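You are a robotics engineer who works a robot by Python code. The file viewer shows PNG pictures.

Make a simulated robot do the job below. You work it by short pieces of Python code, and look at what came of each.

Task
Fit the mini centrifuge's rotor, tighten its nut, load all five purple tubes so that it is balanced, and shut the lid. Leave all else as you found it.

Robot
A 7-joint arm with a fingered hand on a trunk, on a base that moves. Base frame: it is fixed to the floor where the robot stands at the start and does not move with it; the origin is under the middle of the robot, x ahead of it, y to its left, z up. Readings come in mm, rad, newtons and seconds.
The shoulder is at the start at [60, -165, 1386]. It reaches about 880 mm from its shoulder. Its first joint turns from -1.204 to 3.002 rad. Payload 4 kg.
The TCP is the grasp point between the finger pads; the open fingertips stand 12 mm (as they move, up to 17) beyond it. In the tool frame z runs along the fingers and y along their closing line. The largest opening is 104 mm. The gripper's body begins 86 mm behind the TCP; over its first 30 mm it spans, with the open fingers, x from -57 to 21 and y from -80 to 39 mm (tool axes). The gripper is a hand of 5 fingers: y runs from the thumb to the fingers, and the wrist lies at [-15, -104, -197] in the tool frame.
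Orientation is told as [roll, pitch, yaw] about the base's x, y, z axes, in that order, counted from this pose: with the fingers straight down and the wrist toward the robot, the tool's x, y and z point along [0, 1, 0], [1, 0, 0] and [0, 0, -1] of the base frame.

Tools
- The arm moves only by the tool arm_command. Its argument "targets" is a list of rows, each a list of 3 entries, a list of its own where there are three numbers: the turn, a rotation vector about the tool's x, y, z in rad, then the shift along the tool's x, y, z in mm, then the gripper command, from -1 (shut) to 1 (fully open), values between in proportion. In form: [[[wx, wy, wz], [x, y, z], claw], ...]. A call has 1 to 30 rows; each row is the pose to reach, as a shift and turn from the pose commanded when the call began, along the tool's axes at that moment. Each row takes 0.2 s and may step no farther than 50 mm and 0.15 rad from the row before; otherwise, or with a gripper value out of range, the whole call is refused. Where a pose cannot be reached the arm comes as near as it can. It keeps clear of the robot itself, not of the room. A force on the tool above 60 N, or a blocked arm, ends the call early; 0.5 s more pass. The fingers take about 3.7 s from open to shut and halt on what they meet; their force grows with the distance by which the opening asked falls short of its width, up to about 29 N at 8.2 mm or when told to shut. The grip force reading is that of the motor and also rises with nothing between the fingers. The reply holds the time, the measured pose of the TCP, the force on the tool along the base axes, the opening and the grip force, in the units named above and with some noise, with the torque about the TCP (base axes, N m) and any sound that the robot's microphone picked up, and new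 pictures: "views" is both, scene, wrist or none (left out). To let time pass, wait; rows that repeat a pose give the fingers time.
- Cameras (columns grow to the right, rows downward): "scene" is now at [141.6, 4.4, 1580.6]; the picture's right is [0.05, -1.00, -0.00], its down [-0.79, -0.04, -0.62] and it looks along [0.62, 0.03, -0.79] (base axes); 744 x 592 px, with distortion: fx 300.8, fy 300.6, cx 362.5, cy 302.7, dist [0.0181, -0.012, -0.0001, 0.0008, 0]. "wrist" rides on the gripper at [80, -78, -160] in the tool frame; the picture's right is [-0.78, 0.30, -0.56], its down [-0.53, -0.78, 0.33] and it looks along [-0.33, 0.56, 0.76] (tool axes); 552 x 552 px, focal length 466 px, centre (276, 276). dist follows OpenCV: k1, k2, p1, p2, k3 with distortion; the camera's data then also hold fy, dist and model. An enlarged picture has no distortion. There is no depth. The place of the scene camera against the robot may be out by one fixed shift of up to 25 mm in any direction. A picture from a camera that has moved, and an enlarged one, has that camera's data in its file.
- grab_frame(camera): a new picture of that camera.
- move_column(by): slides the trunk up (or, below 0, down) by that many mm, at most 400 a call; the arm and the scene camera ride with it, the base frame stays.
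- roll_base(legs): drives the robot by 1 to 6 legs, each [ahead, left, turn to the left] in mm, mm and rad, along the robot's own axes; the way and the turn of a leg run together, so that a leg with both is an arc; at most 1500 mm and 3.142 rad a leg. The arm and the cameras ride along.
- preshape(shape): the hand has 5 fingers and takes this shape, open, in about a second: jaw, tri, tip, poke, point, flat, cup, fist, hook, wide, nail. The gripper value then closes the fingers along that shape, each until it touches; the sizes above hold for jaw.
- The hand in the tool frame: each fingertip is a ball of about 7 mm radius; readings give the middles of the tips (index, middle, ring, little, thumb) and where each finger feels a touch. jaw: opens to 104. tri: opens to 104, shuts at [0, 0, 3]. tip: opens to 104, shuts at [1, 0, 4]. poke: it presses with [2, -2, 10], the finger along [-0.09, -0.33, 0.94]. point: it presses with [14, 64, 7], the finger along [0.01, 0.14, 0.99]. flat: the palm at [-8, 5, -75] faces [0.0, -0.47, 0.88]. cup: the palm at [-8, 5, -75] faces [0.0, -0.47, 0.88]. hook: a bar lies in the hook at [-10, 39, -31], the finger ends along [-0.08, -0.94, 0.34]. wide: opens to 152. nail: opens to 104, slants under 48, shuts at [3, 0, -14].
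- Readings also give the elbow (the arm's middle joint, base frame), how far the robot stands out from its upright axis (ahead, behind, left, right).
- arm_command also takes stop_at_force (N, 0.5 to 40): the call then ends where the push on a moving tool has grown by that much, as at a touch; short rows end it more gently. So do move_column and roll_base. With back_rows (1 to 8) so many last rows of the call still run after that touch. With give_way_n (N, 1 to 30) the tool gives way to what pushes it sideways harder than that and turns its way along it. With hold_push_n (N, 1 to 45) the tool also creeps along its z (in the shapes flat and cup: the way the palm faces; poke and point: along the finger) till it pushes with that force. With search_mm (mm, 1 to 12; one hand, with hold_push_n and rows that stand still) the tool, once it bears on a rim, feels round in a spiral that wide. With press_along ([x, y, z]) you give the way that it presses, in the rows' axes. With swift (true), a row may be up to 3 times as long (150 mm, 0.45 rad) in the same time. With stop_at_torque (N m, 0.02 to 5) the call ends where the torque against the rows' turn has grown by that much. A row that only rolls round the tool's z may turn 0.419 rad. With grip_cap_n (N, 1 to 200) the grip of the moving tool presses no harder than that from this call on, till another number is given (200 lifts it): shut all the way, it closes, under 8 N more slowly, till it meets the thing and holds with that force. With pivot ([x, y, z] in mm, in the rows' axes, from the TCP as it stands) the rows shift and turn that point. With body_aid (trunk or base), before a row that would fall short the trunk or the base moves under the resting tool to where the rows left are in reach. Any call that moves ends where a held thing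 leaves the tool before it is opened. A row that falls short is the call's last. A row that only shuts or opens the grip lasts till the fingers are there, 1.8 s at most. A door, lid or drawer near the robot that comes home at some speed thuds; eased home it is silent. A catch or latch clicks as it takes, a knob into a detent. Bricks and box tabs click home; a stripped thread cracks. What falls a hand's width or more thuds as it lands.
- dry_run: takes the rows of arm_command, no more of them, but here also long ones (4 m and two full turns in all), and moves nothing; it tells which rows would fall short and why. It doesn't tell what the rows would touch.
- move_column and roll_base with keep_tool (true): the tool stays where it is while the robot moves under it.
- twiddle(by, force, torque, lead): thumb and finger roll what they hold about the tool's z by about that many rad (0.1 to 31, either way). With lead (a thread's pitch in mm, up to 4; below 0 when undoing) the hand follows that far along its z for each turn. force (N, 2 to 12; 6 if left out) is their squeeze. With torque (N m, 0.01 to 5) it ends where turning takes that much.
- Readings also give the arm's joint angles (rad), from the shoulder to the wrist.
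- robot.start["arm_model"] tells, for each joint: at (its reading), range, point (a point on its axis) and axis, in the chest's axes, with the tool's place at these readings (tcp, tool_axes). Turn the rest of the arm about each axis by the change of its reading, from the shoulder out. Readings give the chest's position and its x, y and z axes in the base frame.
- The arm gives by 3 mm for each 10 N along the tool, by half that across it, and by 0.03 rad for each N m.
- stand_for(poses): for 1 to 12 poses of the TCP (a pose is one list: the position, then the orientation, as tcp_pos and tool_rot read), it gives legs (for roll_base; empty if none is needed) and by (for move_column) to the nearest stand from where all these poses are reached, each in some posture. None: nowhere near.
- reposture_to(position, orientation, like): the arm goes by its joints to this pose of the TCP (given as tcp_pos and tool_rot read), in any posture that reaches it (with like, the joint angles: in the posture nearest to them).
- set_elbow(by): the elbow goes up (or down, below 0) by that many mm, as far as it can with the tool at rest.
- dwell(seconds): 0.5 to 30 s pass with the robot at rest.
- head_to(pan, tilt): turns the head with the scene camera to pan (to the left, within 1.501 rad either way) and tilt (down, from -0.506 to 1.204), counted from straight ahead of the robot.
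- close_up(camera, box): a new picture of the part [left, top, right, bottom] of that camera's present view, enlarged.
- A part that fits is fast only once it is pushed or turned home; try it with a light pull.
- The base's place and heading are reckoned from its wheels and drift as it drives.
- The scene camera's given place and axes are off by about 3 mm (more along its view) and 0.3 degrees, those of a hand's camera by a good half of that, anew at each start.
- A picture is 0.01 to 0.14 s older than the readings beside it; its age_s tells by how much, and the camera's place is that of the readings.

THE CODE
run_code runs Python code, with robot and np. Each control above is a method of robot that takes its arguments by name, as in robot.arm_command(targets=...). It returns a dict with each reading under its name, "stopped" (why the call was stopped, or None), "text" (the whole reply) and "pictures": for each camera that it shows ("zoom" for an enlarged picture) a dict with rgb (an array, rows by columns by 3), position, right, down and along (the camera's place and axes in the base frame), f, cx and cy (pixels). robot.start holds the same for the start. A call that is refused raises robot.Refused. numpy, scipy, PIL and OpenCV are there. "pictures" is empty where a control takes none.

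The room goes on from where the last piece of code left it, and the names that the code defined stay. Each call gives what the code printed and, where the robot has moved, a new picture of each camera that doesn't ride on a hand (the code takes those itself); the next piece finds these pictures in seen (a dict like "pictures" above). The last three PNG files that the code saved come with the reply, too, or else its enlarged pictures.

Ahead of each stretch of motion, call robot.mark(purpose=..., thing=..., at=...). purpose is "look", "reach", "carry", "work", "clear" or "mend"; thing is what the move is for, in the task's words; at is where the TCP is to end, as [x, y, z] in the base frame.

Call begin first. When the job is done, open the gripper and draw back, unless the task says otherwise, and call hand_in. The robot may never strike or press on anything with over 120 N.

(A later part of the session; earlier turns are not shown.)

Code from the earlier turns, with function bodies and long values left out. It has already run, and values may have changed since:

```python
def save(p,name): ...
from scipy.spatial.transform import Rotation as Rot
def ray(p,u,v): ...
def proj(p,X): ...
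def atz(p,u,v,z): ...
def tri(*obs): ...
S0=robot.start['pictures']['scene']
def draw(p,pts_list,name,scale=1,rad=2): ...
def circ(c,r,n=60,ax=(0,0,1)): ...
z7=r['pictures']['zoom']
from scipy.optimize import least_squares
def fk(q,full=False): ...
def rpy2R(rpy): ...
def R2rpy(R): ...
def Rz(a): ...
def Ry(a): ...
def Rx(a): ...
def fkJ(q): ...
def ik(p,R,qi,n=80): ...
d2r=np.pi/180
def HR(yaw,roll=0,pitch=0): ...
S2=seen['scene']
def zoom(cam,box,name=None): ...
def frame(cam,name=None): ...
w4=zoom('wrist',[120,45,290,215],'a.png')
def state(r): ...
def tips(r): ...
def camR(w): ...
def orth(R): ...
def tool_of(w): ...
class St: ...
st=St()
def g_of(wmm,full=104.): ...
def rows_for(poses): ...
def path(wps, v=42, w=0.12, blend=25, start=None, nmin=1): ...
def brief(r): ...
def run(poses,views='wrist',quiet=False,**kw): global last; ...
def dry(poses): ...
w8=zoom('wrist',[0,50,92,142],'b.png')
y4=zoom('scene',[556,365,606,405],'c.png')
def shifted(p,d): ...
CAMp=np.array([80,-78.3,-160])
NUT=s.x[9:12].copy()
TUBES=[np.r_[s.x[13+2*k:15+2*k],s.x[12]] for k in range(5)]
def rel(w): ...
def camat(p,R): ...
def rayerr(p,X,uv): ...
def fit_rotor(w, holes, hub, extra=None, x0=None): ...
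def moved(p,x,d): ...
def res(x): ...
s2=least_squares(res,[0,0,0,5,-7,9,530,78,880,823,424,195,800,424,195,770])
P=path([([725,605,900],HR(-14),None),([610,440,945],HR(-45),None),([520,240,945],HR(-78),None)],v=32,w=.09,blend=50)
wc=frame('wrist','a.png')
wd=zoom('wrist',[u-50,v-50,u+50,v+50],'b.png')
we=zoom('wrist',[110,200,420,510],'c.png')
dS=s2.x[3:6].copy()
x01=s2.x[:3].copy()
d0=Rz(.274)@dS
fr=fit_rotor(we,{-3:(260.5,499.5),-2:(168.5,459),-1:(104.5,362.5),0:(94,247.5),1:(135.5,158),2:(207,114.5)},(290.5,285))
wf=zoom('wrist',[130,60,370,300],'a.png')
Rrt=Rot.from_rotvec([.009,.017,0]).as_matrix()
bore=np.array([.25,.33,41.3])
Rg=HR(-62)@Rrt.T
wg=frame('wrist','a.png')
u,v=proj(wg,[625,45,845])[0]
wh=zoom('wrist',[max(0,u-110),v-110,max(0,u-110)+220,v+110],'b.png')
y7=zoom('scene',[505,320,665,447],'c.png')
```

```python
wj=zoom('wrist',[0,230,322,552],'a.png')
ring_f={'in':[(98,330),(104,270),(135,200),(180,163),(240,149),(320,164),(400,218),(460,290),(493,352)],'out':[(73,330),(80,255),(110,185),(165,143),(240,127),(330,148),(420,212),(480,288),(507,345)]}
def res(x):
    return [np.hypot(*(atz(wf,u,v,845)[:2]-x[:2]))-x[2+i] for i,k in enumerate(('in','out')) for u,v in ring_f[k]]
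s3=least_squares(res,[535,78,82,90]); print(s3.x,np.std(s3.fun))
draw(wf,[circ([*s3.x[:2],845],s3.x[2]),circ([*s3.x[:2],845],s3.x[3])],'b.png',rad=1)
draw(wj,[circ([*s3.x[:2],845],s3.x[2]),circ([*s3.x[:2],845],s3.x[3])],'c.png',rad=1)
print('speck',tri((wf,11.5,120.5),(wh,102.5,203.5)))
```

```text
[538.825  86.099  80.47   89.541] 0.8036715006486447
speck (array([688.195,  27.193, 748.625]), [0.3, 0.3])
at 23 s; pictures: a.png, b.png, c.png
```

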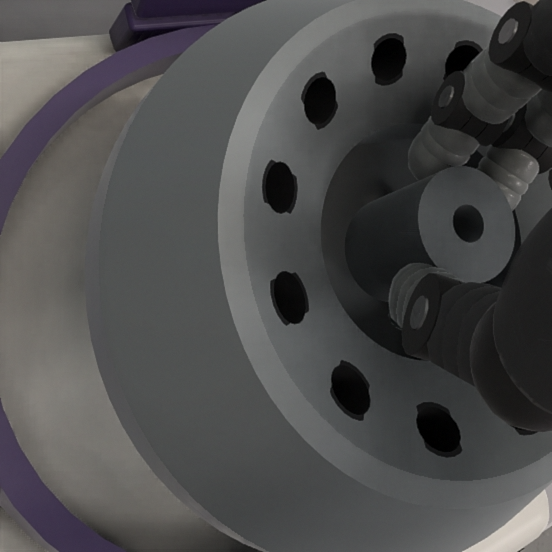

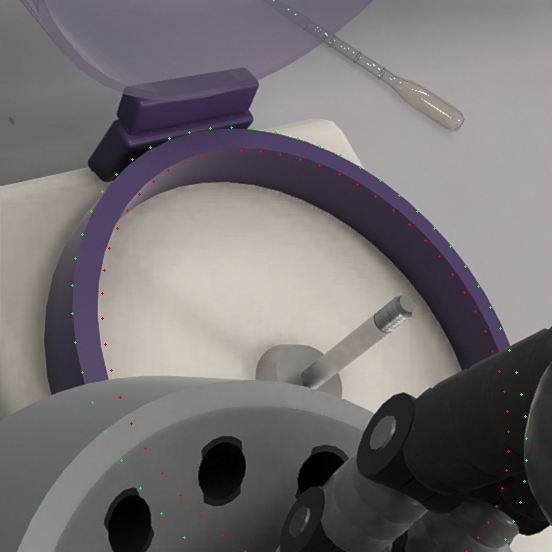

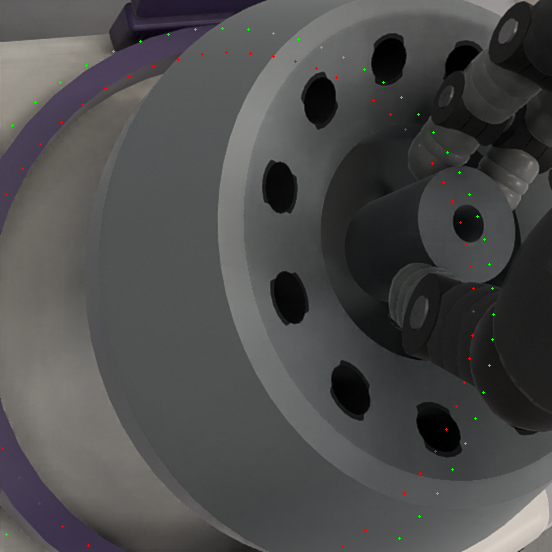

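```python
from scipy.ndimage import map_coordinates, gaussian_filter
def snap(p,c,r,angs,win=5,ax=None,thr=2.0):
    im=gaussian_filter(p['rgb'].astype(float),(1,1,0)); out=[]
    E=np.eye(3) if ax is None else ax
    for a in np.radians(angs):
        f=lambda a: proj(p,np.array(c)+r*(E@[np.cos(a),np.sin(a),0]))[0]
        uv=f(a); t=f(a+.01)-uv; t/=np.linalg.norm(t); n=np.array([-t[1],t[0]])
        ss=np.arange(-win,win+.01,.25); pts=uv+np.outer(ss,n)
        if pts.min()<1 or pts[:,0].max()>im.shape[1]-2 or pts[:,1].max()>im.shape[0]-2: continue
        prof=np.stack([map_coordinates(im[...,k],[pts[:,1],pts[:,0]],order=1) for k in range(3)],1)
        g=np.linalg.norm(gaussian_filter(np.gradient(prof,axis=0),(2,0)),axis=1)*4; i=g.argmax()
        if g[i]>thr and 0<i<len(ss)-1: out.append(pts[i])
    return out
def angof(p,uv,c,z): 
    d=atz(p,*uv,z)[:2]-c[:2]; return round(float(np.degrees(np.arctan2(d[1],d[0]))))
c=np.array([536,80]);print([angof(wf,uv,c,840) for uv in [(105,375),(98,300),(115,235),(150,180),(270,135),(490,345)]],[angof(wj,uv,c,840) for uv in [(160,60),(105,58),(5,160),(5,220),(5,400),(105,545),(5,500),(50,545)]])
obs=[(wf,0,ring_f['in']),(wf,1,ring_f['out']),(wj,0,[(160,63),(85,106),(20,185),(3,400),(40,487),(110,546)]),(wj,1,[(105,59),(50,102),(3,158),(3,497),(50,547)])]
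def fitring(obs,x0):
    def res(x):
        out=[np.hypot(*(atz(p,u,v,x[4])[:2]-x[:2]))-x[2+i] for p,i,pts in obs for u,v in pts]
        out+=list(2*rayerr(wd,np.r_[x[:2],x[5]],(314.5,204)))+list(2*rayerr(wd,np.r_[x[:2],x[6]],(82,385)))
        return out
    s=least_squares(res,x0,loss='soft_l1',f_scale=.3); return s.x,np.std(s.fun)
x,e=fitring(obs,[536,80,82,90,840,880,823]); print(x,e)
for it in range(3):
    cc=[*x[:2],x[4]]
    obs=[(wf,0,snap(wf,cc,x[2],np.arange(-135,70,4))),(wf,1,snap(wf,cc,x[3],np.r_[np.arange(-135,-45,4),np.arange(5,65,4)])),
         (wj,0,snap(wj,cc,x[2],np.r_[np.arange(-15,50,3),np.arange(95,135,3)])),(wj,1,snap(wj,cc,x[3],np.r_[np.arange(-3,30,3),np.arange(110,130,3)]))]
    x,e=fitring(obs,x); print(x,e,[len(o[2]) for o in obs])
ringx=x.copy(); cc=[*x[:2],x[4]]
draw(wf,[circ(cc,x[2]),circ(cc,x[3]),[[*x[:2],x[5]]]],'a.png',rad=1)
draw(wj,[circ(cc,x[2]),circ(cc,x[3])],'b.png',rad=1)
pt,Rt=tool_of(wg); xr=fr[0]; Rr=Rt@Rot.from_rotvec([xr[3],xr[4],0]).as_matrix()@Rz(xr[5]); pr=pt+Rt@xr[:3]
HH=[pr+Rr@[45.05*np.cos(k*np.pi/6),45.05*np.sin(k*np.pi/6),6.95] for k in range(12)]
print('bore bottom',pr+Rr@[0,0,45],Rr[:,2])
draw(shifted(y7,dS),[circ(cc,x[2]),circ(cc,x[3]),HH],'c.png',rad=1)
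```

```text
[54, 38, 20, 1, -39, -124] [-5, 5, 32, 42, 75, 108, 90, 101]
[535.891  77.408  85.061  93.496 835.213 879.624 822.172] 0.8613925938686369
[535.937  77.146  85.697  93.767 835.387 879.397 821.889] 0.27915956131180464 [46, 32, 21, 11]
[535.94   77.368  85.656  93.716 835.603 879.591 822.132] 0.3080429490234607 [46, 33, 22, 11]
[535.939  78.073  85.511  93.516 836.287 880.204 822.894] 0.2862347739090511 [46, 33, 18, 11]
bore bottom [534.252  76.37  897.23 ] [-0.003  0.002 -1.   ]
at 23 s; pictures: a.png, b.png, c.png
```

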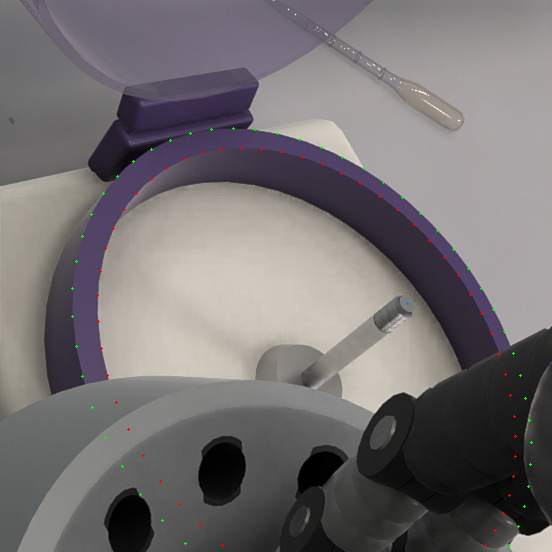

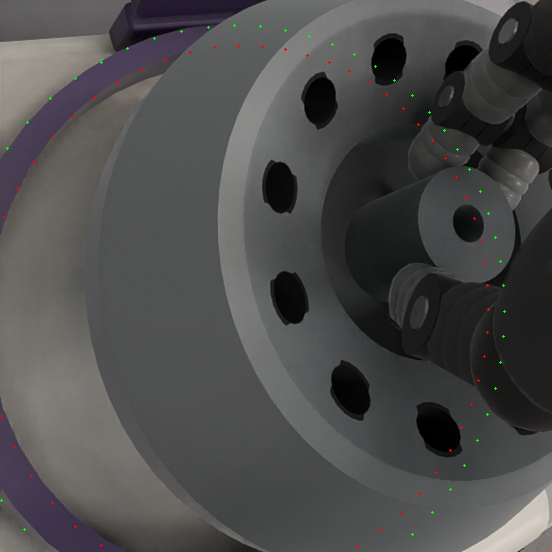

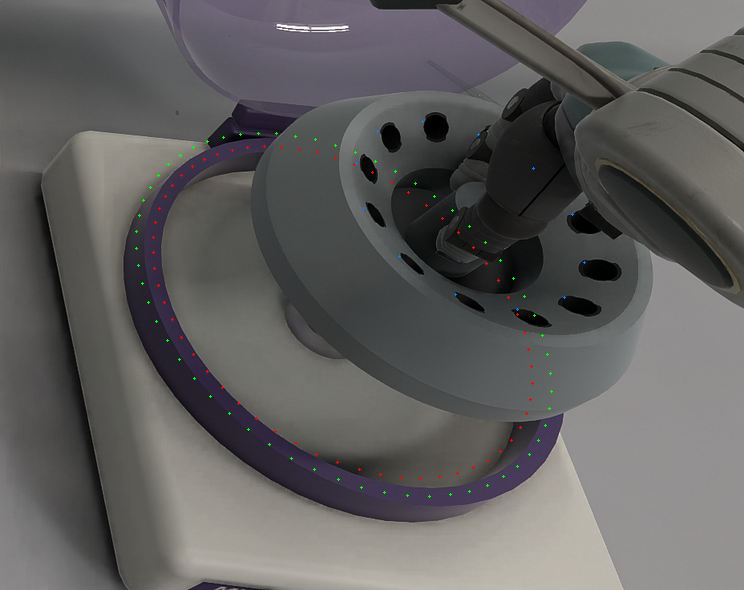

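```python
def rotcam(p,w):
    q=dict(p); R=Rot.from_rotvec(camR(p)@w).as_matrix()
    for k in('right','down','along'): q[k]=R@p[k]
    return q
ho=np.array([(436,126.5),(391,137),(368,168.5),(375.5,214),(412,263),(469.5,302),(532,318),(580,306),(600,270)])
Y=shifted(y7,dS); pp=proj(Y,HH); idx=[np.linalg.norm(pp+[13,8]-h,axis=1).argmin() for h in ho]; print(ho-pp[idx])
s4=least_squares(lambda w:np.r_[(proj(rotcam(Y,w),HH)[idx]-ho).ravel(),w*100],[0,0,0]); print(s4.x,np.std(s4.fun)); wS=s4.x
Y=rotcam(Y,wS); x=ringx
o=[(Y,0,snap(Y,cc,x[2],np.arange(-10,200,4),win=4)),(Y,1,snap(Y,cc,x[3],np.arange(0,200,4),win=4))]
s5=least_squares(lambda c:[np.hypot(*(atz(p,u,v,x[4])[:2]-c[:2]))-c[2+i] for p,i,pts in o for u,v in pts],x[:4],loss='soft_l1',f_scale=.3); print(s5.x,np.std(s5.fun))
print(fitring(obs+o,x))
```

```text
[[14.071  5.305]
 [13.51   5.655]
 [12.391  5.96 ]
 [12.761  6.117]
 [13.212  6.834]
 [14.108  8.129]
 [15.261  8.731]
 [15.628  8.736]
 [15.703  8.172]]
[ 0.001 -0.006 -0.003] 0.5200034503249955
[536.176  79.05   86.015  94.072] 0.16037293027871638
(array([535.644,  80.255,  85.701,  93.714, 837.796, 882.08 , 825.256]), np.float64(0.48639099348375053))
at 23 s; pictures: none, as the robot has not moved
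```

```python
p0=st.p.copy()
r=run(path([(p0+[1.7,2.3,-8],None,None),(p0+[1.7,2.3,-32],None,None)],v=3.5,blend=3),stop_at_force=3)
w=r['pictures']['wrist']; print(st.p,tool_of(w)[0],R2rpy(tool_of(w)[1])); save(w,'a.png')
```

```text
time: 25.5 | tcp_pos: [537.3, 78.5, 905.6] | tool_rot: [-0.02, -0.014, -1.079] | wrist_force: [1.6, -1.4, -4.0] | moment: [-0.02, -0.01, 0.0] | gripper_width: 19.9 | gripper_force: 20.6 | fingertips: [[7.7, 16.4, 3.7], [-7.6, 18.2, 4.0], [-25.4, -4.8, -64.7], [-36.7, -4.9, -69.5], [-1.8, -15.7, 1.7]] | touch: [[6.9, 12.5, 3.6], [-6.3, 14.0, 3.7], -, -, [-0.1, -12.1, 2.7]] | joint angles: [-0.119, 1.199, -0.168, 1.815, 0.483, -1.162, 1.288] | joints allow a turn about the tool's z of: [2.094, -0.698]
[536.27   80.132 904.294] [535.806  79.382 904.674] [-0.022 -0.01  -1.082]
at 26 s; pictures: scene, a.png
```

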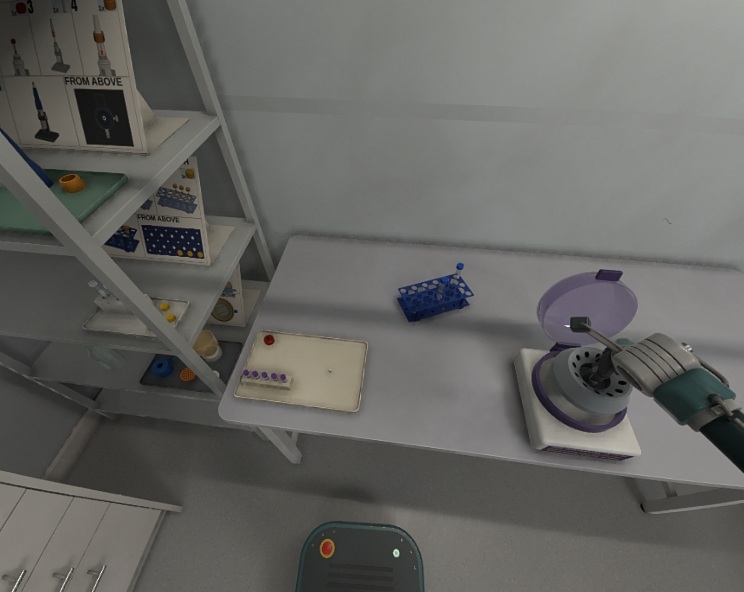

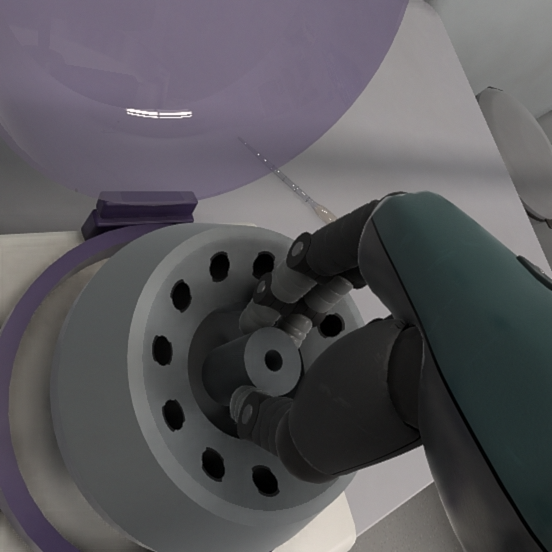

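```python
r=run(path([(st.p+[.2,-.2,-46],None,None)],v=4),stop_at_force=7)
w=r['pictures']['wrist']; print(st.p,tool_of(w)[0],R2rpy(tool_of(w)[1])); wk=zoom('wrist',[110,200,420,510],'a.png')
```

```text
time: 28.7 | tcp_pos: [538.8, 77.3, 860.8] | tool_rot: [-0.019, -0.011, -1.082] | wrist_force: [-1.5, -4.7, 0.7] | moment: [-0.07, 0.0, -0.03] | gripper_width: 20.2 | gripper_force: 20.9 | fingertips: [[7.4, 17.5, 4.2], [-8.0, 18.2, 3.2], [-25.4, -4.8, -64.7], [-36.7, -4.9, -69.5], [0.1, -16.0, 1.6]] | touch: [[6.9, 13.0, 4.6], [-5.2, 13.9, 4.9], -, -, [0.9, -12.2, 1.9]] | joint angles: [-0.089, 1.103, -0.225, 1.721, 0.396, -1.1, 1.272] | joints allow a turn about the tool's z of: [2.443, -0.698]
[536.47   79.932 858.294] [536.101  76.901 862.263] [-0.017 -0.011 -1.085]
at 29 s; pictures: scene, a.png
```

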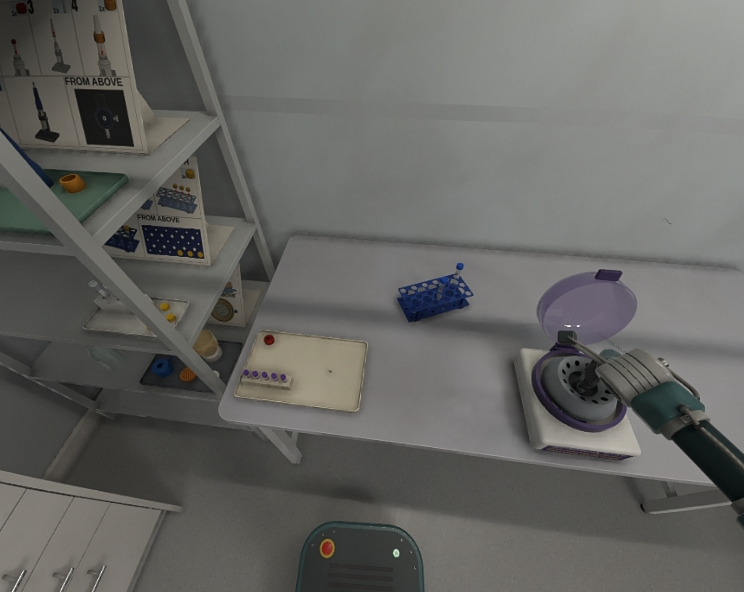

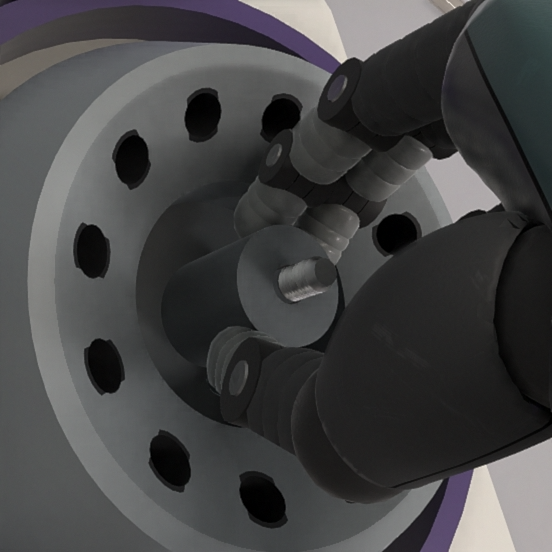

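```python
fr2=fit_rotor(wk,{-3:(263,500),-2:(170,461),-1:(104.5,366.5),0:(92.5,250.5),1:(132,159),2:(203,114.5)},None); print(fr2)
x=fr2[0]; ax_=Rot.from_rotvec([x[3],x[4],0]).as_matrix()[:,2]
print(least_squares(lambda h:rayerr(rel(wk),x[:3]-ax_*h[0],(325,272)),[10]).x)
robot.mark(purpose='clear',thing='rotor',at=[536,90,915])
r=run([(st.p+[-.3,-1.5,2.5],st.R,g_of(20)),(st.p+[-.5,-2.2,4],st.R,g_of(36)),(st.p+[-.5,-2.2,4],st.R,g_of(37))])
r=run(path([(st.p+[0,0,32],None,g_of(44)),([538,95,915],HR(-58),g_of(60))],v=22))
wl=frame('wrist','a.png'); print(st.p,tool_of(wl)[0],R2rpy(tool_of(wl)[1]))
u,v=proj(wl,[536,77,866])[0]
wm=zoom('wrist',[u-130,v-130,u+130,v+130],'b.png')
```

```text
(array([-0.1  ,  0.544, -4.151,  0.015,  0.02 , -0.317]), np.float64(0.03893648602196001))
[13.275]
time: 30.4 | tcp_pos: [536.9, 77.0, 864.0] | tool_rot: [-0.017, -0.01, -1.079] | wrist_force: [-0.1, -0.2, 2.6] | moment: [0.03, 0.04, -0.02] | gripper_width: 36.4 | gripper_force: 0.1 | fingertips: [[9.2, 26.1, 4.5], [-7.6, 25.1, 4.4], [-25.2, -6.3, -56.5], [-36.5, -7.8, -61.6], [0.2, -25.7, 3.4]] | touch: [-, -, -, -, [4.4, -29.0, 11.6]] | joint angles: [-0.091, 1.108, -0.222, 1.719, 0.41, -1.094, 1.267] | joints allow a turn about the tool's z of: [2.443, -0.698]
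time: 31.8 | tcp_pos: [536.7, 95.1, 914.8] | tool_rot: [0.0, -0.001, -1.01] | wrist_force: [-0.1, -0.2, 0.3] | moment: [0.0, 0.0, 0.02] | gripper_width: 58.9 | gripper_force: 0.0 | fingertips: [[9.0, 37.5, 3.5], [-8.6, 36.7, 4.8], [-25.1, -7.5, -56.3], [-36.5, -7.8, -61.6], [0.1, -37.7, 3.6]] | joint angles: [-0.175, 1.25, -0.136, 1.868, 0.534, -1.117, 1.278] | joints allow a turn about the tool's z of: [2.094, -1.745]
[538.  95. 915.] [537.511  94.422 914.912] [-0.002  0.    -1.013]
at 32 s; pictures: scene, a.png, b.png
```

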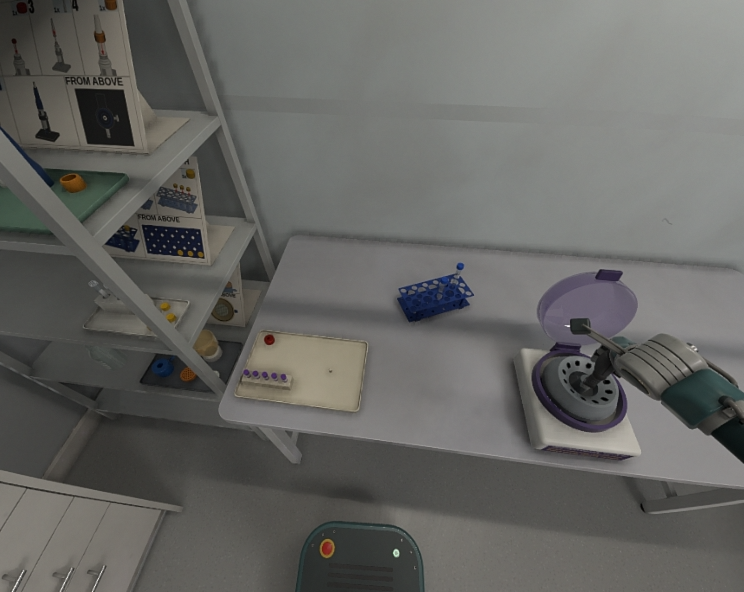

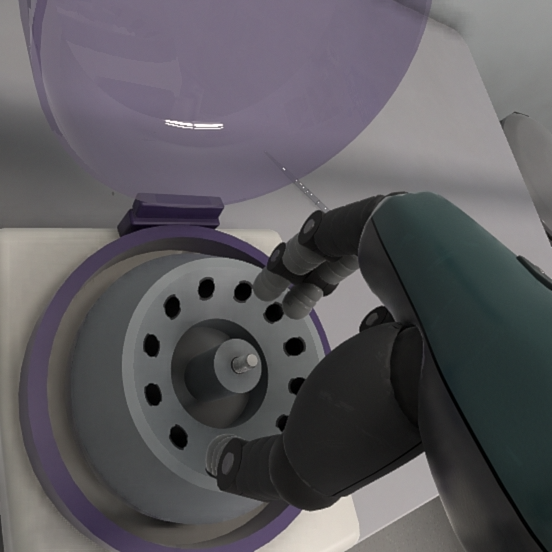

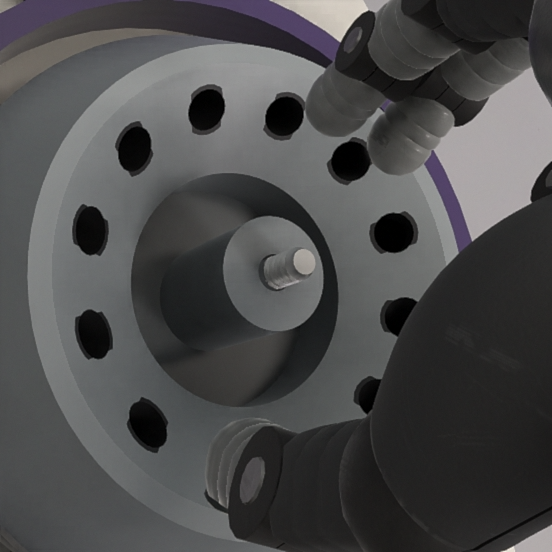

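```python
def rotor_world(w,holes,hub=None,x0=None):
    x,e=fit_rotor(w,holes,hub,x0=x0); pt,Rt=tool_of(w); Rr=Rt@Rot.from_rotvec([x[3],x[4],0]).as_matrix()@Rz(x[5])
    return pt+Rt@x[:3],Rr[:,2],np.degrees(np.arctan2(Rr[1,0],Rr[0,0])),e
print(rotor_world(wk,{-3:(263,500),-2:(170,461),-1:(104.5,366.5),0:(92.5,250.5),1:(132,159),2:(203,114.5)}))
rw=rotor_world(wm,{-2:(147.5,424),-1:(93.5,334.5),0:(90.5,230),1:(133.5,149),2:(206,109.5),3:(284.5,116),5:(394,232.5)},(273.5,272.5)); print(rw)
print(atz(wm,304,262,rw[0][2]+13.3))
def vline(pa,a,pb,b):
    o1,d1=ray(pa,*a);o2,d2=ray(pb,*b); t=np.linalg.solve(np.array([d1[:2],-d2[:2]]).T,(o2-o1)[:2]); return (o1+d1*t[0]),(o2+d2*t[1])
A=moved(S0,x01,d0);B=shifted(S2,dS)
print('front post',vline(A,(95,268),B,(160,325)),'rear',vline(A,(200,195),B,(255,228)))
print('table left',atz(B,220,410,749),atz(B,291,237,749),'front',atz(B,300,430,749),atz(B,700,486,749))
for yw in (20,10,0,-10):
    R=HR(yw); print(yw,NUT+R@CAMp,NUT+R@[-15,-104,-197])
P=path([([640,380,920],HR(-35),None),([850,745,860],HR(5),None),([866,780,815],HR(8),None)],blend=60); dry(P+[(np.r_[NUT[:2],766],HR(8),0)])
```

```text
(array([536.309,  76.446, 866.421]), array([ 0.   ,  0.005, -1.   ]), np.float64(46.00427670556177), np.float64(0.03893648602196001))
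(array([536.772,  75.987, 863.773]), array([-0.001, -0.009, -1.   ]), np.float64(46.114495498336325), np.float64(0.07997641900243639))
[536.435  75.515 877.073]
front post (array([858.33 , 996.959, 818.326]), array([858.33 , 996.959, 917.181])) rear (array([1349.411,  813.526,  804.819]), array([1349.411,  813.526,  789.063]))
table left [695.536 913.456 749.   ] [1318.779  690.491  749.   ] front [603.888 724.921 749.   ] [ 296.856 -102.253  749.   ]
20 [765.035 830.716 927.812] [773.377 732.655 964.812]
10 [774.972 847.509 927.812] [766.159 749.489 964.812]
0 [787.674 862.321 927.812] [761.974 767.321 964.812]
-10 [802.756 874.702 927.812] [760.95  785.608 964.812]
would fall short: row 22 (row 22: joint 2 at its end (1 is at the shoulder); short by 37.0 mm and 0.0 rad; the last pose is in reach with the trunk moved by -150.0 mm; with body_aid the robot looks for a place from which the rows are in reach)
fingertips at the last pose, as now bent (base frame): [[900.0, 796.0, 762.0], [903.0, 779.0, 762.0], [861.0, 756.0, 822.0], [862.0, 745.0, 828.0], [827.0, 776.0, 763.0]]
at 32 s; pictures: scene
```

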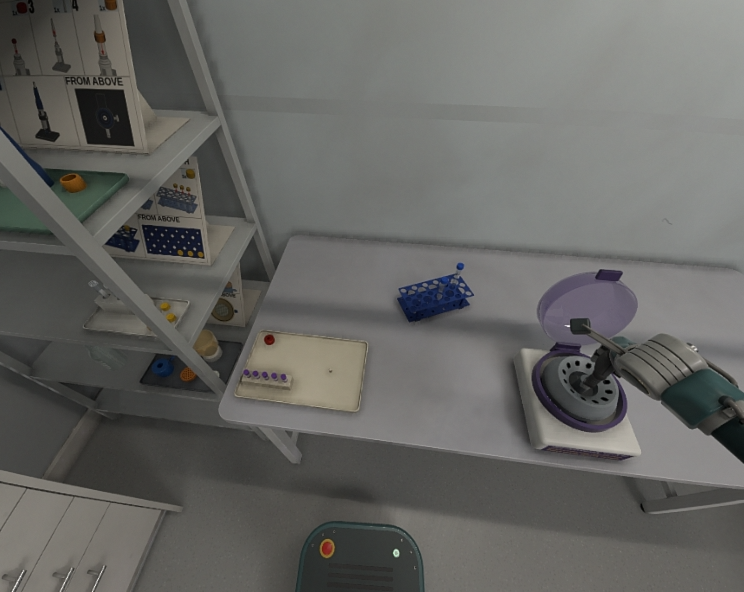

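```python
AXC=np.array([536.4,76.1]); zH=865.0
for dz,yw in ((70,22),(90,22),(90,15)):
    P=path([([640,380,925],HR(-30),None),([850,745,900],HR(yw-4),None),([866,780,815+dz],HR(yw),None)],blend=60); dry(P+[(np.r_[NUT[:2],762+dz],HR(yw),0)])
    for k,ro,y2_ in ((4,-35,0),(3,-35,0),(3,-25,0),(0,0,0),(0,-10,0)):
        P=path([([640,380,925+dz],HR(-30),None),(TUBES[k]+[0,0,60+dz],HR(y2_,ro),None),(TUBES[k]+[0,0,dz-3],HR(y2_,ro),None)],blend=60); print(dz,k,ro,end=' '); print(robot.dry_run(targets=rows_for(P[:30]))['text'].split('\n')[0])
```

```text
every row is in reach
fingertips at the last pose, as now bent (base frame): [[896.0, 804.0, 828.0], [902.0, 788.0, 828.0], [868.0, 756.0, 888.0], [871.0, 746.0, 894.0], [830.0, 768.0, 829.0]]
70 4 -35 every row is in reach
70 3 -35 would fall short: row 20, 21 (row 20: the arm would meet the robot's body; short by 10.0 mm and 0.0 rad; the last pose is in reach with the trunk moved by -50.0 mm; with body_aid the robot looks for a place from which the rows are in reach)
70 3 -25 every row is in reach
70 0 0 every row is in reach
70 0 -10 every row is in reach
every row is in reach
fingertips at the last pose, as now bent (base frame): [[896.0, 804.0, 848.0], [902.0, 788.0, 848.0], [868.0, 756.0, 908.0], [871.0, 746.0, 914.0], [830.0, 768.0, 849.0]]
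90 4 -35 every row is in reach
90 3 -35 every row is in reach
90 3 -25 every row is in reach
90 0 0 every row is in reach
90 0 -10 every row is in reach
every row is in reach
fingertips at the last pose, as now bent (base frame): [[898.0, 800.0, 848.0], [903.0, 784.0, 848.0], [864.0, 756.0, 908.0], [866.0, 745.0, 914.0], [828.0, 772.0, 849.0]]
90 4 -35 every row is in reach
90 3 -35 every row is in reach
90 3 -25 every row is in reach
90 0 0 every row is in reach
90 0 -10 every row is in reach
at 32 s; pictures: scene
```

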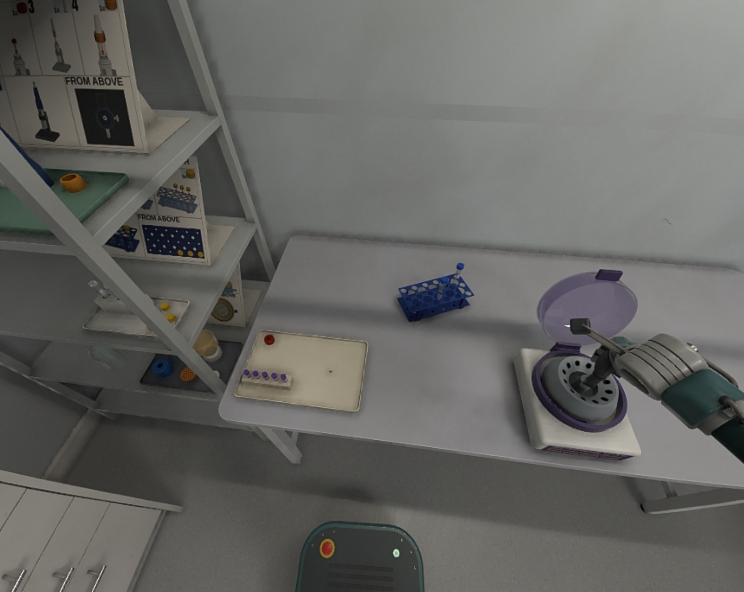

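```python
robot.mark(purpose='reach',thing='rotor nut',at=[866,782,766])
r=robot.preshape(shape='tip'); brief(r); st.g=1.0
r=run(path([([640,380,925],HR(-30),g_of(75)),([866,781,900],HR(18),g_of(44))],blend=60))
r=robot.move_column(by=-90); brief(r); last=r; st.p=st.p+[0,0,-90]
wn=frame('wrist','a.png'); print(st.p,tool_of(wn)[0],R2rpy(tool_of(wn)[1]))
u,v=proj(wn,NUT-[0,0,5])[0]
wo=zoom('wrist',[u-50,v-50,u+50,v+50]); draw(wo,[circ(NUT,13.5),circ(NUT,4.2,20),circ(NUT-[0,0,14],13.5)],'b.png',rad=1)
```

```text
time: 32.7 | tcp_pos: [536.7, 95.0, 914.6] | tool_rot: [0.0, -0.001, -1.01] | wrist_force: [0.1, 0.6, 0.0] | moment: [0.02, 0.04, 0.03] | gripper_width: 97.2 | gripper_force: 0.1 | fingertips: [[0.0, 58.0, 1.5], [-8.6, -4.2, -44.8], [-25.1, -7.5, -56.3], [-36.5, -7.8, -61.6], [0.9, -58.4, 1.8]] | joint angles: [-0.175, 1.25, -0.136, 1.868, 0.534, -1.115, 1.278]
time: 38.1 | tcp_pos: [862.4, 778.5, 899.1] | tool_rot: [-0.006, 0.0, 0.319] | wrist_force: [1.0, -0.5, 0.3] | moment: [0.02, -0.02, 0.02] | gripper_width: 43.4 | gripper_force: 0.1 | fingertips: [[0.2, 28.9, 4.3], [-8.9, -4.1, -47.4], [-25.1, -7.5, -56.3], [-36.8, -7.9, -62.2], [-0.2, -30.1, 3.6]] | joint angles: [1.037, -0.234, -1.37, 0.913, 0.578, -0.953, 0.658] | joints allow a turn about the tool's z of: [0.524, -0.873]
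time: 39.8 | tcp_pos: [863.8, 779.7, 810.2] | tool_rot: [-0.005, -0.002, 0.319] | wrist_force: [0.3, -0.2, 0.6] | moment: [0.0, -0.01, 0.01] | gripper_width: 43.4 | gripper_force: 0.0 | fingertips: [[0.2, 28.9, 4.3], [-8.9, -4.1, -47.4], [-25.1, -7.5, -56.3], [-36.8, -7.9, -62.2], [-0.2, -30.1, 3.6]] | joint angles: [1.037, -0.23, -1.37, 0.918, 0.579, -0.955, 0.66]
[866. 781. 810.] [862.09  780.134 809.779] [-0.006  0.002  0.317]
at 40 s; pictures: scene, a.png, b.png
```

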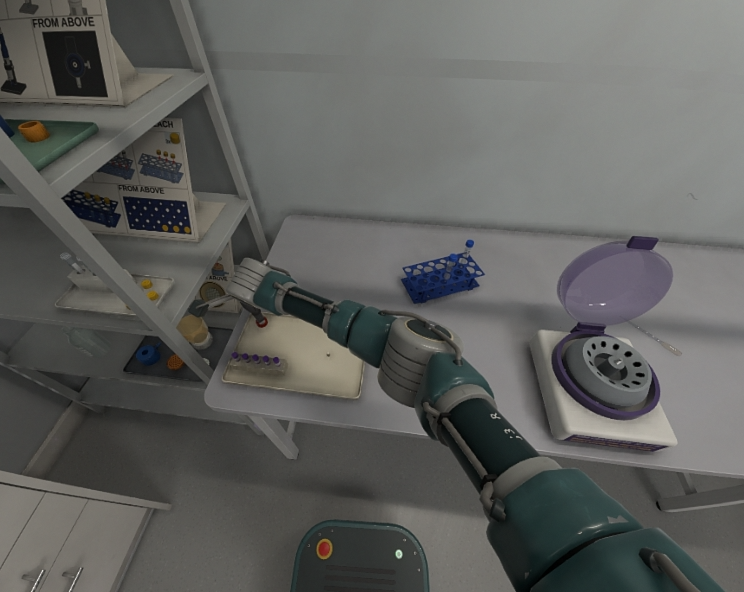

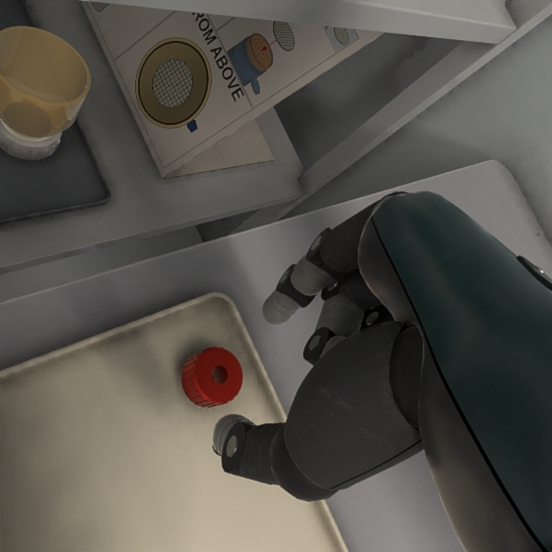

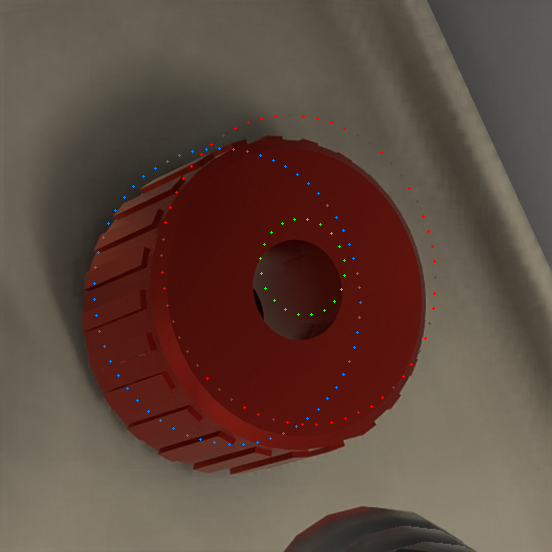

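```python
print(tri((wo,297.5,289.5),(w8,120.5,223),(w4,337.5,58)))
N2=atz(wo,297.5,289.5,767.5); print(N2)
y8=zoom('scene',[545,315,675,418],'c.png')
off=st.p-tool_of(wn)[0]; print(off)
Rn=rpy2R([.004,0,18*d2r])
r=run(path([(N2+off+[0,0,13],Rn,g_of(38))],v=14))
wp=zoom('wrist',[170,280,350,460],'a.png'); print(st.p,tool_of(wp)[0],R2rpy(tool_of(wp)[1]))
```

```text
(array([863.81 , 782.101, 769.459]), [0.6, 0.6, 1.1])
[864.279 781.22  767.5  ]
[3.91  0.866 0.221]
time: 41.1 | tcp_pos: [866.2, 780.6, 777.9] | tool_rot: [0.005, -0.003, 0.319] | wrist_force: [0.4, -0.8, 0.4] | moment: [0.03, 0.01, -0.01] | gripper_width: 37.3 | gripper_force: 0.1 | fingertips: [[0.1, 26.2, 2.8], [-8.9, -4.1, -47.4], [-25.1, -7.5, -56.3], [-36.8, -7.9, -62.2], [0.3, -27.2, 3.1]] | joint angles: [1.051, -0.257, -1.487, 0.813, 0.649, -0.836, 0.695] | joints allow a turn about the tool's z of: [0.524, -0.698]
[868.189 782.086 780.721] [865.071 780.283 779.805] [0.002 0.001 0.317]
at 41 s; pictures: scene, c.png, a.png
```

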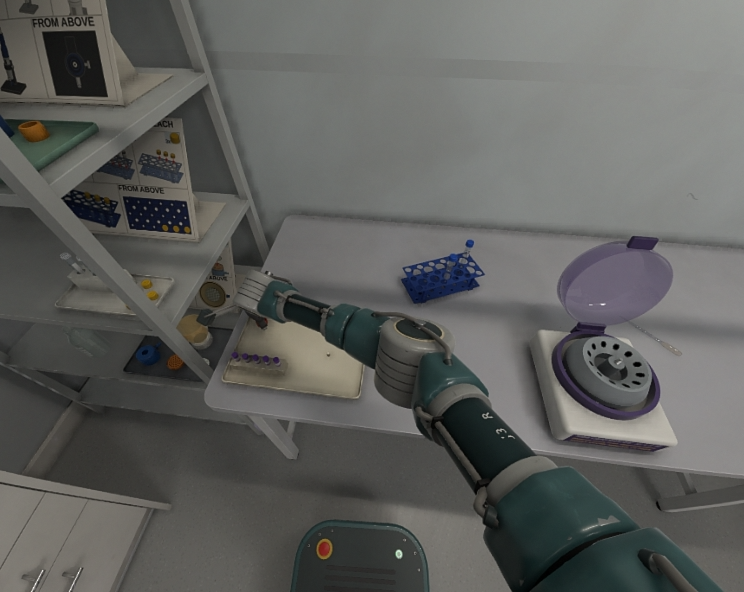

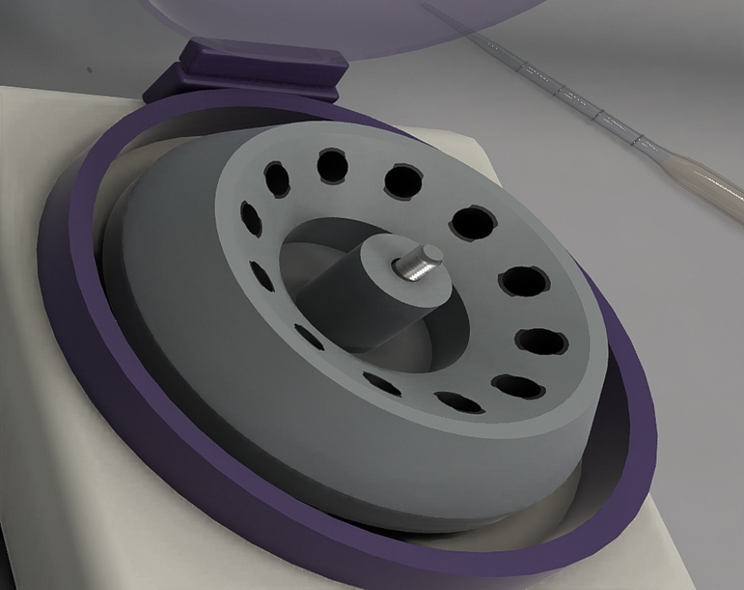

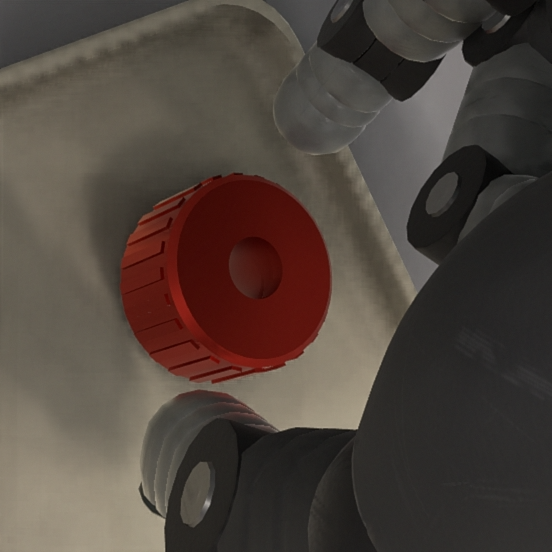

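```python
N3=atz(wp,256,268,768); pt,Rt=tool_of(wp); print(N3,Rt.T@(N3-pt))
for nm,pts,dz in (('face',[(178,262),(330,275),(245,179),(265,359)],0),('bore',[(229,265),(283,270),(253,237),(259,299)],0)):
    print(nm,[np.hypot(*(atz(wp,u,v,768-dz)[:2]-N3[:2])).round(2) for u,v in pts])
for dz in (12,13,14,15): print(dz,[np.hypot(*(atz(wp,u,v,768-dz)[:2]-N3[:2])).round(2) for u,v in [(121,285),(135,335),(190,380),(140,222)]])
d=N3-pt; d[2]=765.3-pt[2]
r=run(path([(st.p+d,None,None)],v=5),stop_at_force=2.5)
r=run([(st.p,st.R,-1)]*2,grip_cap_n=8)
wq=zoom('wrist',[170,280,350,460],'a.png'); print(st.p,tool_of(wq)[0],R2rpy(tool_of(wq)[1]))
```

```text
[865.859 779.892 768.   ] [-0.64   0.633 11.803]
face [np.float64(12.44), np.float64(12.6), np.float64(12.8), np.float64(12.56)]
bore [np.float64(4.4), np.float64(4.51), np.float64(4.4), np.float64(4.34)]
12 [np.float64(15.15), np.float64(15.2), np.float64(14.61), np.float64(14.58)]
13 [np.float64(14.65), np.float64(14.69), np.float64(14.33), np.float64(14.3)]
14 [np.float64(14.15), np.float64(14.17), np.float64(14.07), np.float64(14.05)]
15 [np.float64(13.64), np.float64(13.66), np.float64(13.83), np.float64(13.81)]
STOPPED stopped in row 5: the force on the tool changed by as much as was asked; the commanded pose now lies on the row's line, as far along as the tool got
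time: 42.7 | tcp_pos: [866.8, 780.7, 766.3] | tool_rot: [0.005, -0.003, 0.319] | wrist_force: [1.0, -0.1, -0.6] | moment: [-0.01, -0.01, -0.01] | gripper_width: 39.9 | gripper_force: 0.0 | fingertips: [[0.1, 26.2, 2.8], [-8.9, -4.1, -47.4], [-25.1, -7.5, -56.3], [-36.8, -7.9, -62.2], [0.3, -27.2, 3.1]] | joint angles: [1.031, -0.272, -1.489, 0.77, 0.641, -0.806, 0.682] | joints allow a turn about the tool's z of: [0.349, -0.524] | stopped in row 5: the force on the tool changed by as much as was asked; the commanded pose now lies on the row's line, as far along as the tool got
time: 45.3 | tcp_pos: [866.1, 780.5, 766.7] | tool_rot: [0.003, -0.003, 0.319] | wrist_force: [0.0, 0.6, -0.2] | mean force: [0.18, -0.16, 0.09] | moment: [-0.01, -0.02, 0.02] | gripper_width: 24.6 | gripper_force: 3.7 | fingertips: [[0.0, 18.2, 3.8], [-9.2, -3.3, -54.8], [-25.1, -5.1, -62.0], [-36.5, -5.5, -67.7], [1.4, -19.5, 3.6]] | touch: [[-2.4, 13.0, 4.1], -, -, -, [-2.0, -12.8, 2.7]] | joint angles: [1.031, -0.271, -1.489, 0.773, 0.641, -0.808, 0.682] | joints allow a turn about the tool's z of: [0.349, -0.524]
[866.8 780.7 766.3] [864.787 781.176 767.303] [ 0.001 -0.001  0.317]
at 45 s; pictures: scene, a.png
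```

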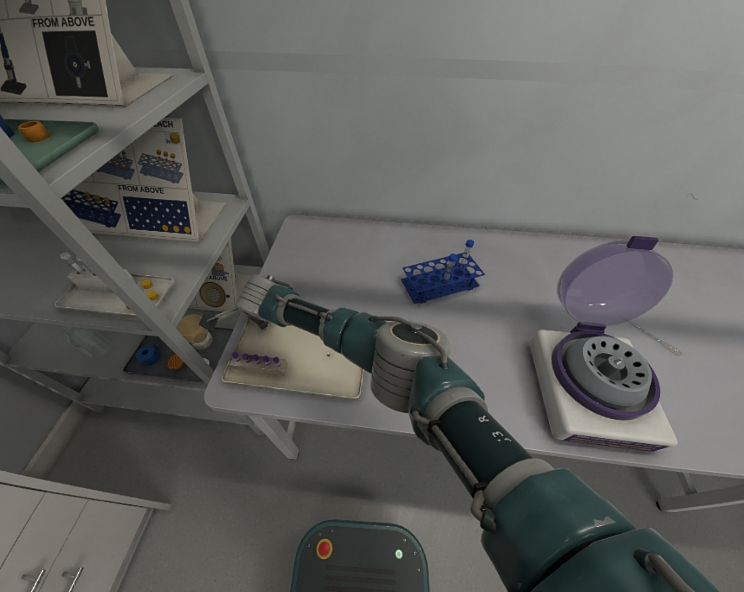

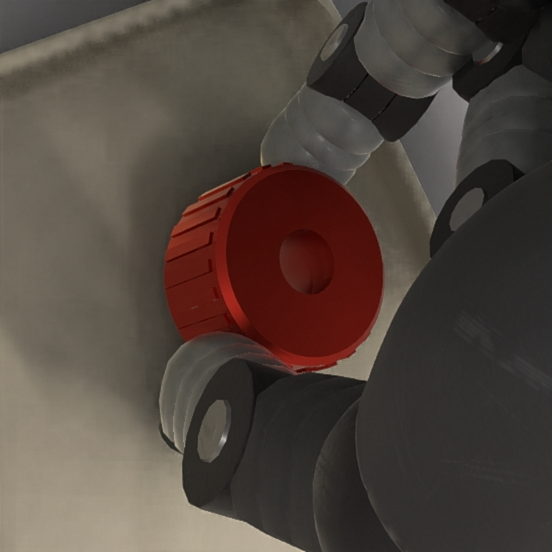

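```python
def plane_pt(p,uv,c,n):
    o,d=ray(p,*uv); return o+d*((c-o)@n)/(d@n)
def fit_nut(w,x0,name='b.png',its=4):
    wr=rel(w); x=np.array(x0,float)
    spec=[(12.55,0,np.arange(0,360,8)),(4.41,0,np.arange(0,360,15)),(14.1,14,np.arange(-50,35,5))]
    for it in range(its):
        R=Rot.from_rotvec([x[3],x[4],0]).as_matrix()
        ob=[snap(wr,x[:3]+R[:,2]*h,r_,a,win=7 if it==0 else 4,ax=R,thr=.8) for r_,h,a in spec]
        def res(y):
            n=Rot.from_rotvec([y[3],y[4],0]).as_matrix()[:,2]
            return [np.linalg.norm(plane_pt(wr,uv,y[:3]+n*h,n)-y[:3]-n*h)-r_ for (r_,h,a),o in zip(spec,ob) for uv in o]+[(y[2]-x0[2])*.15]
        s=least_squares(res,x,loss='cauchy',f_scale=.12); x=s.x
    R=Rot.from_rotvec([x[3],x[4],0]).as_matrix()
    draw(wr,[circ(x[:3]+R[:,2]*h,r_,40,R[:,2]) for r_,h,a in spec]+[np.array(last['fingertips'])[[0,4]]],name,rad=1)
    return x,np.median(np.abs(s.fun))
c0=plane_pt(rel(wq),(306.5,261.5),np.array([0,0,-.9]),np.array([0,0,1.])); print(c0)
xn,e=fit_nut(wq,[*c0,0,0]); print(xn,e)
```

```text
[-1.358 -0.656 -0.9  ]
[-1.268 -0.678 -1.114  0.009 -0.001] 0.00813600837217443
at 45 s; pictures: b.png
```

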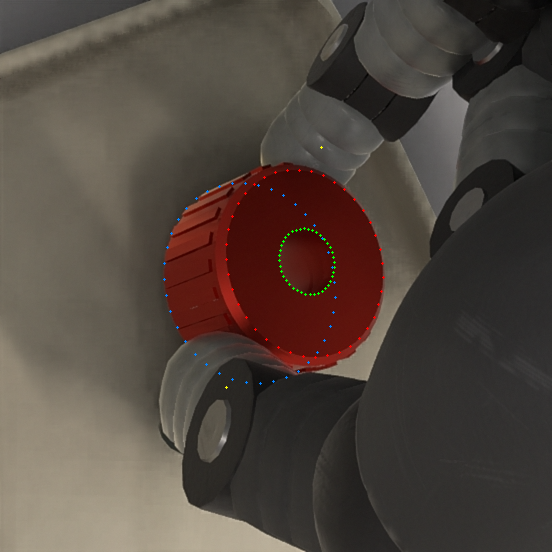

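```python
robot.mark(purpose='carry',thing='rotor nut',at=[536,76,890])
st.p=st.p+[2.5,1.2,0]; st.R=Rn   # commanded pose, as the earlier offset showed
P=path([(st.p+[0,0,30],None,None),([830,720,860],HR(10),None),([620,330,930],HR(-32),None),([537,80,925],HR(-45),None),([537.5,76.5,902],HR(-45),None)],v=36,blend=25)
print(len(P)); 
r=run(P)
wr_=zoom('wrist',[170,280,350,460],'a.png'); print(st.p,tool_of(wr_)[0],R2rpy(tool_of(wr_)[1]))
ws=zoom('wrist',[100,230,380,510],'c.png')
xn,e=fit_nut(wr_,xn); print(xn,e)
```

```text
26
time: 51.6 | tcp_pos: [537.2, 74.5, 906.0] | tool_rot: [0.0, -0.009, -0.787] | wrist_force: [0.4, -0.4, -0.3] | moment: [0.02, 0.01, -0.03] | gripper_width: 21.4 | gripper_force: 3.6 | fingertips: [[0.0, 18.2, 3.8], [-7.5, -3.0, -54.9], [-25.1, -5.1, -62.0], [-36.8, -5.4, -68.4], [-0.3, -19.3, 2.6]] | touch: [[-2.4, 13.2, 4.1], -, -, -, [-1.5, -13.4, 3.5]] | joint angles: [0.874, 1.644, -1.225, 1.899, 0.873, -0.834, 1.126] | joints allow a turn about the tool's z of: [2.443, -0.524]
[537.5  76.5 902. ] [535.523  74.47  906.021] [-0.001 -0.004 -0.791]
[-1.955 -0.473 -0.423  0.009 -0.013] 0.030758408980048557
at 52 s; pictures: scene, a.png, c.png, b.png
```

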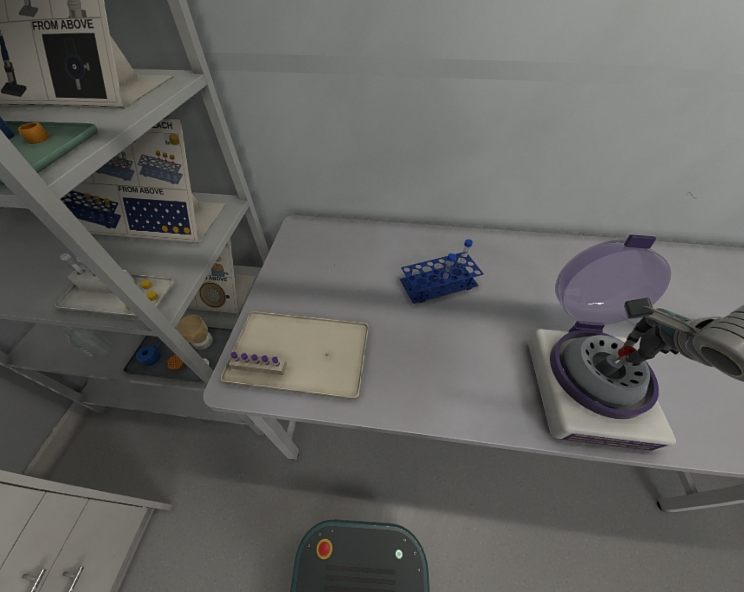

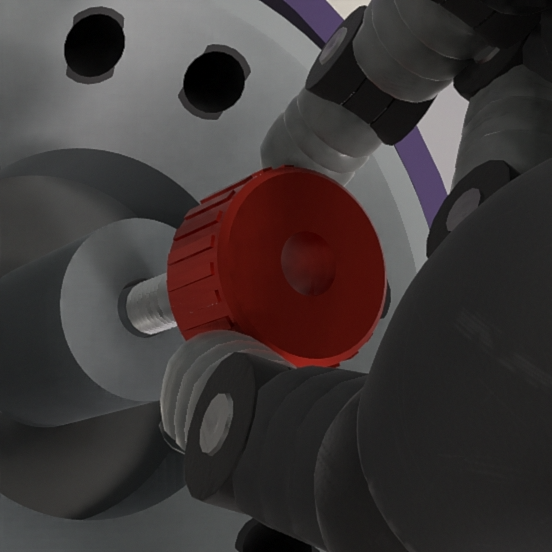

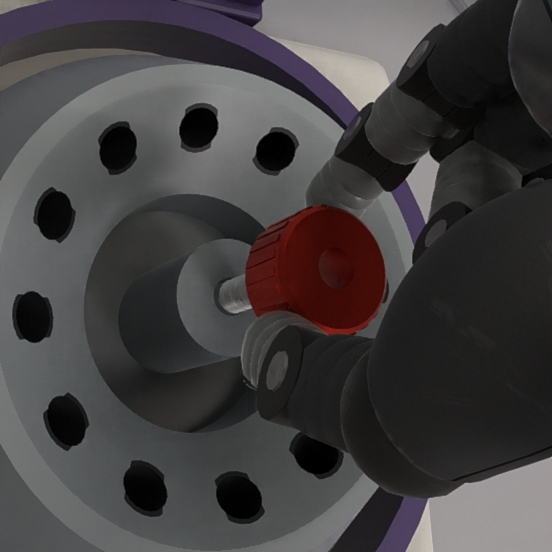

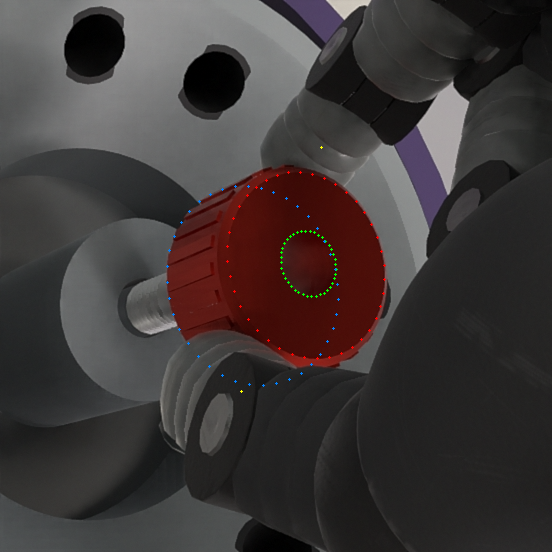

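```python
hs={-3:(238.5,495.5),-2:(145,488.5),-1:(66,421),0:(33,317),1:(54.5,214.5),2:(118,148),3:(198.5,127),4:(276.5,151)}
x,e=fit_rotor(ws,hs,None,x0=[0,0,41,0,0,-.5]); print(x,e); print(rotor_world(ws,hs,x0=[0,0,41,0,0,-.5]))
n=Rot.from_rotvec([x[3],x[4],0]).as_matrix()[:,2]
top=x[:3]-13.3*n; nb=xn[:3]+14*Rot.from_rotvec([xn[3],xn[4],0]).as_matrix()[:,2]
print('shaft top',top,'nut bottom',nb)
draw(rel(wr_),[circ(x[:3],13.9,40,n),circ(x[:3],4.5,20,n),circ(top,4,20,n),circ(nb,4.4,20)],'a.png',rad=1)
y9=zoom('scene',[595,332,655,380],'b.png')
```

```text
[ 1.539 -1.382 40.724 -0.002 -0.002 -0.549] 0.08669489604314079
(array([535.718,  76.381, 865.29 ]), array([ 0.002, -0.007, -1.   ]), np.float64(76.11905720423654), np.float64(0.08669489604314079))
shaft top [ 1.567 -1.407 27.424] nut bottom [-2.142 -0.594 13.575]
at 52 s; pictures: a.png, b.png
```

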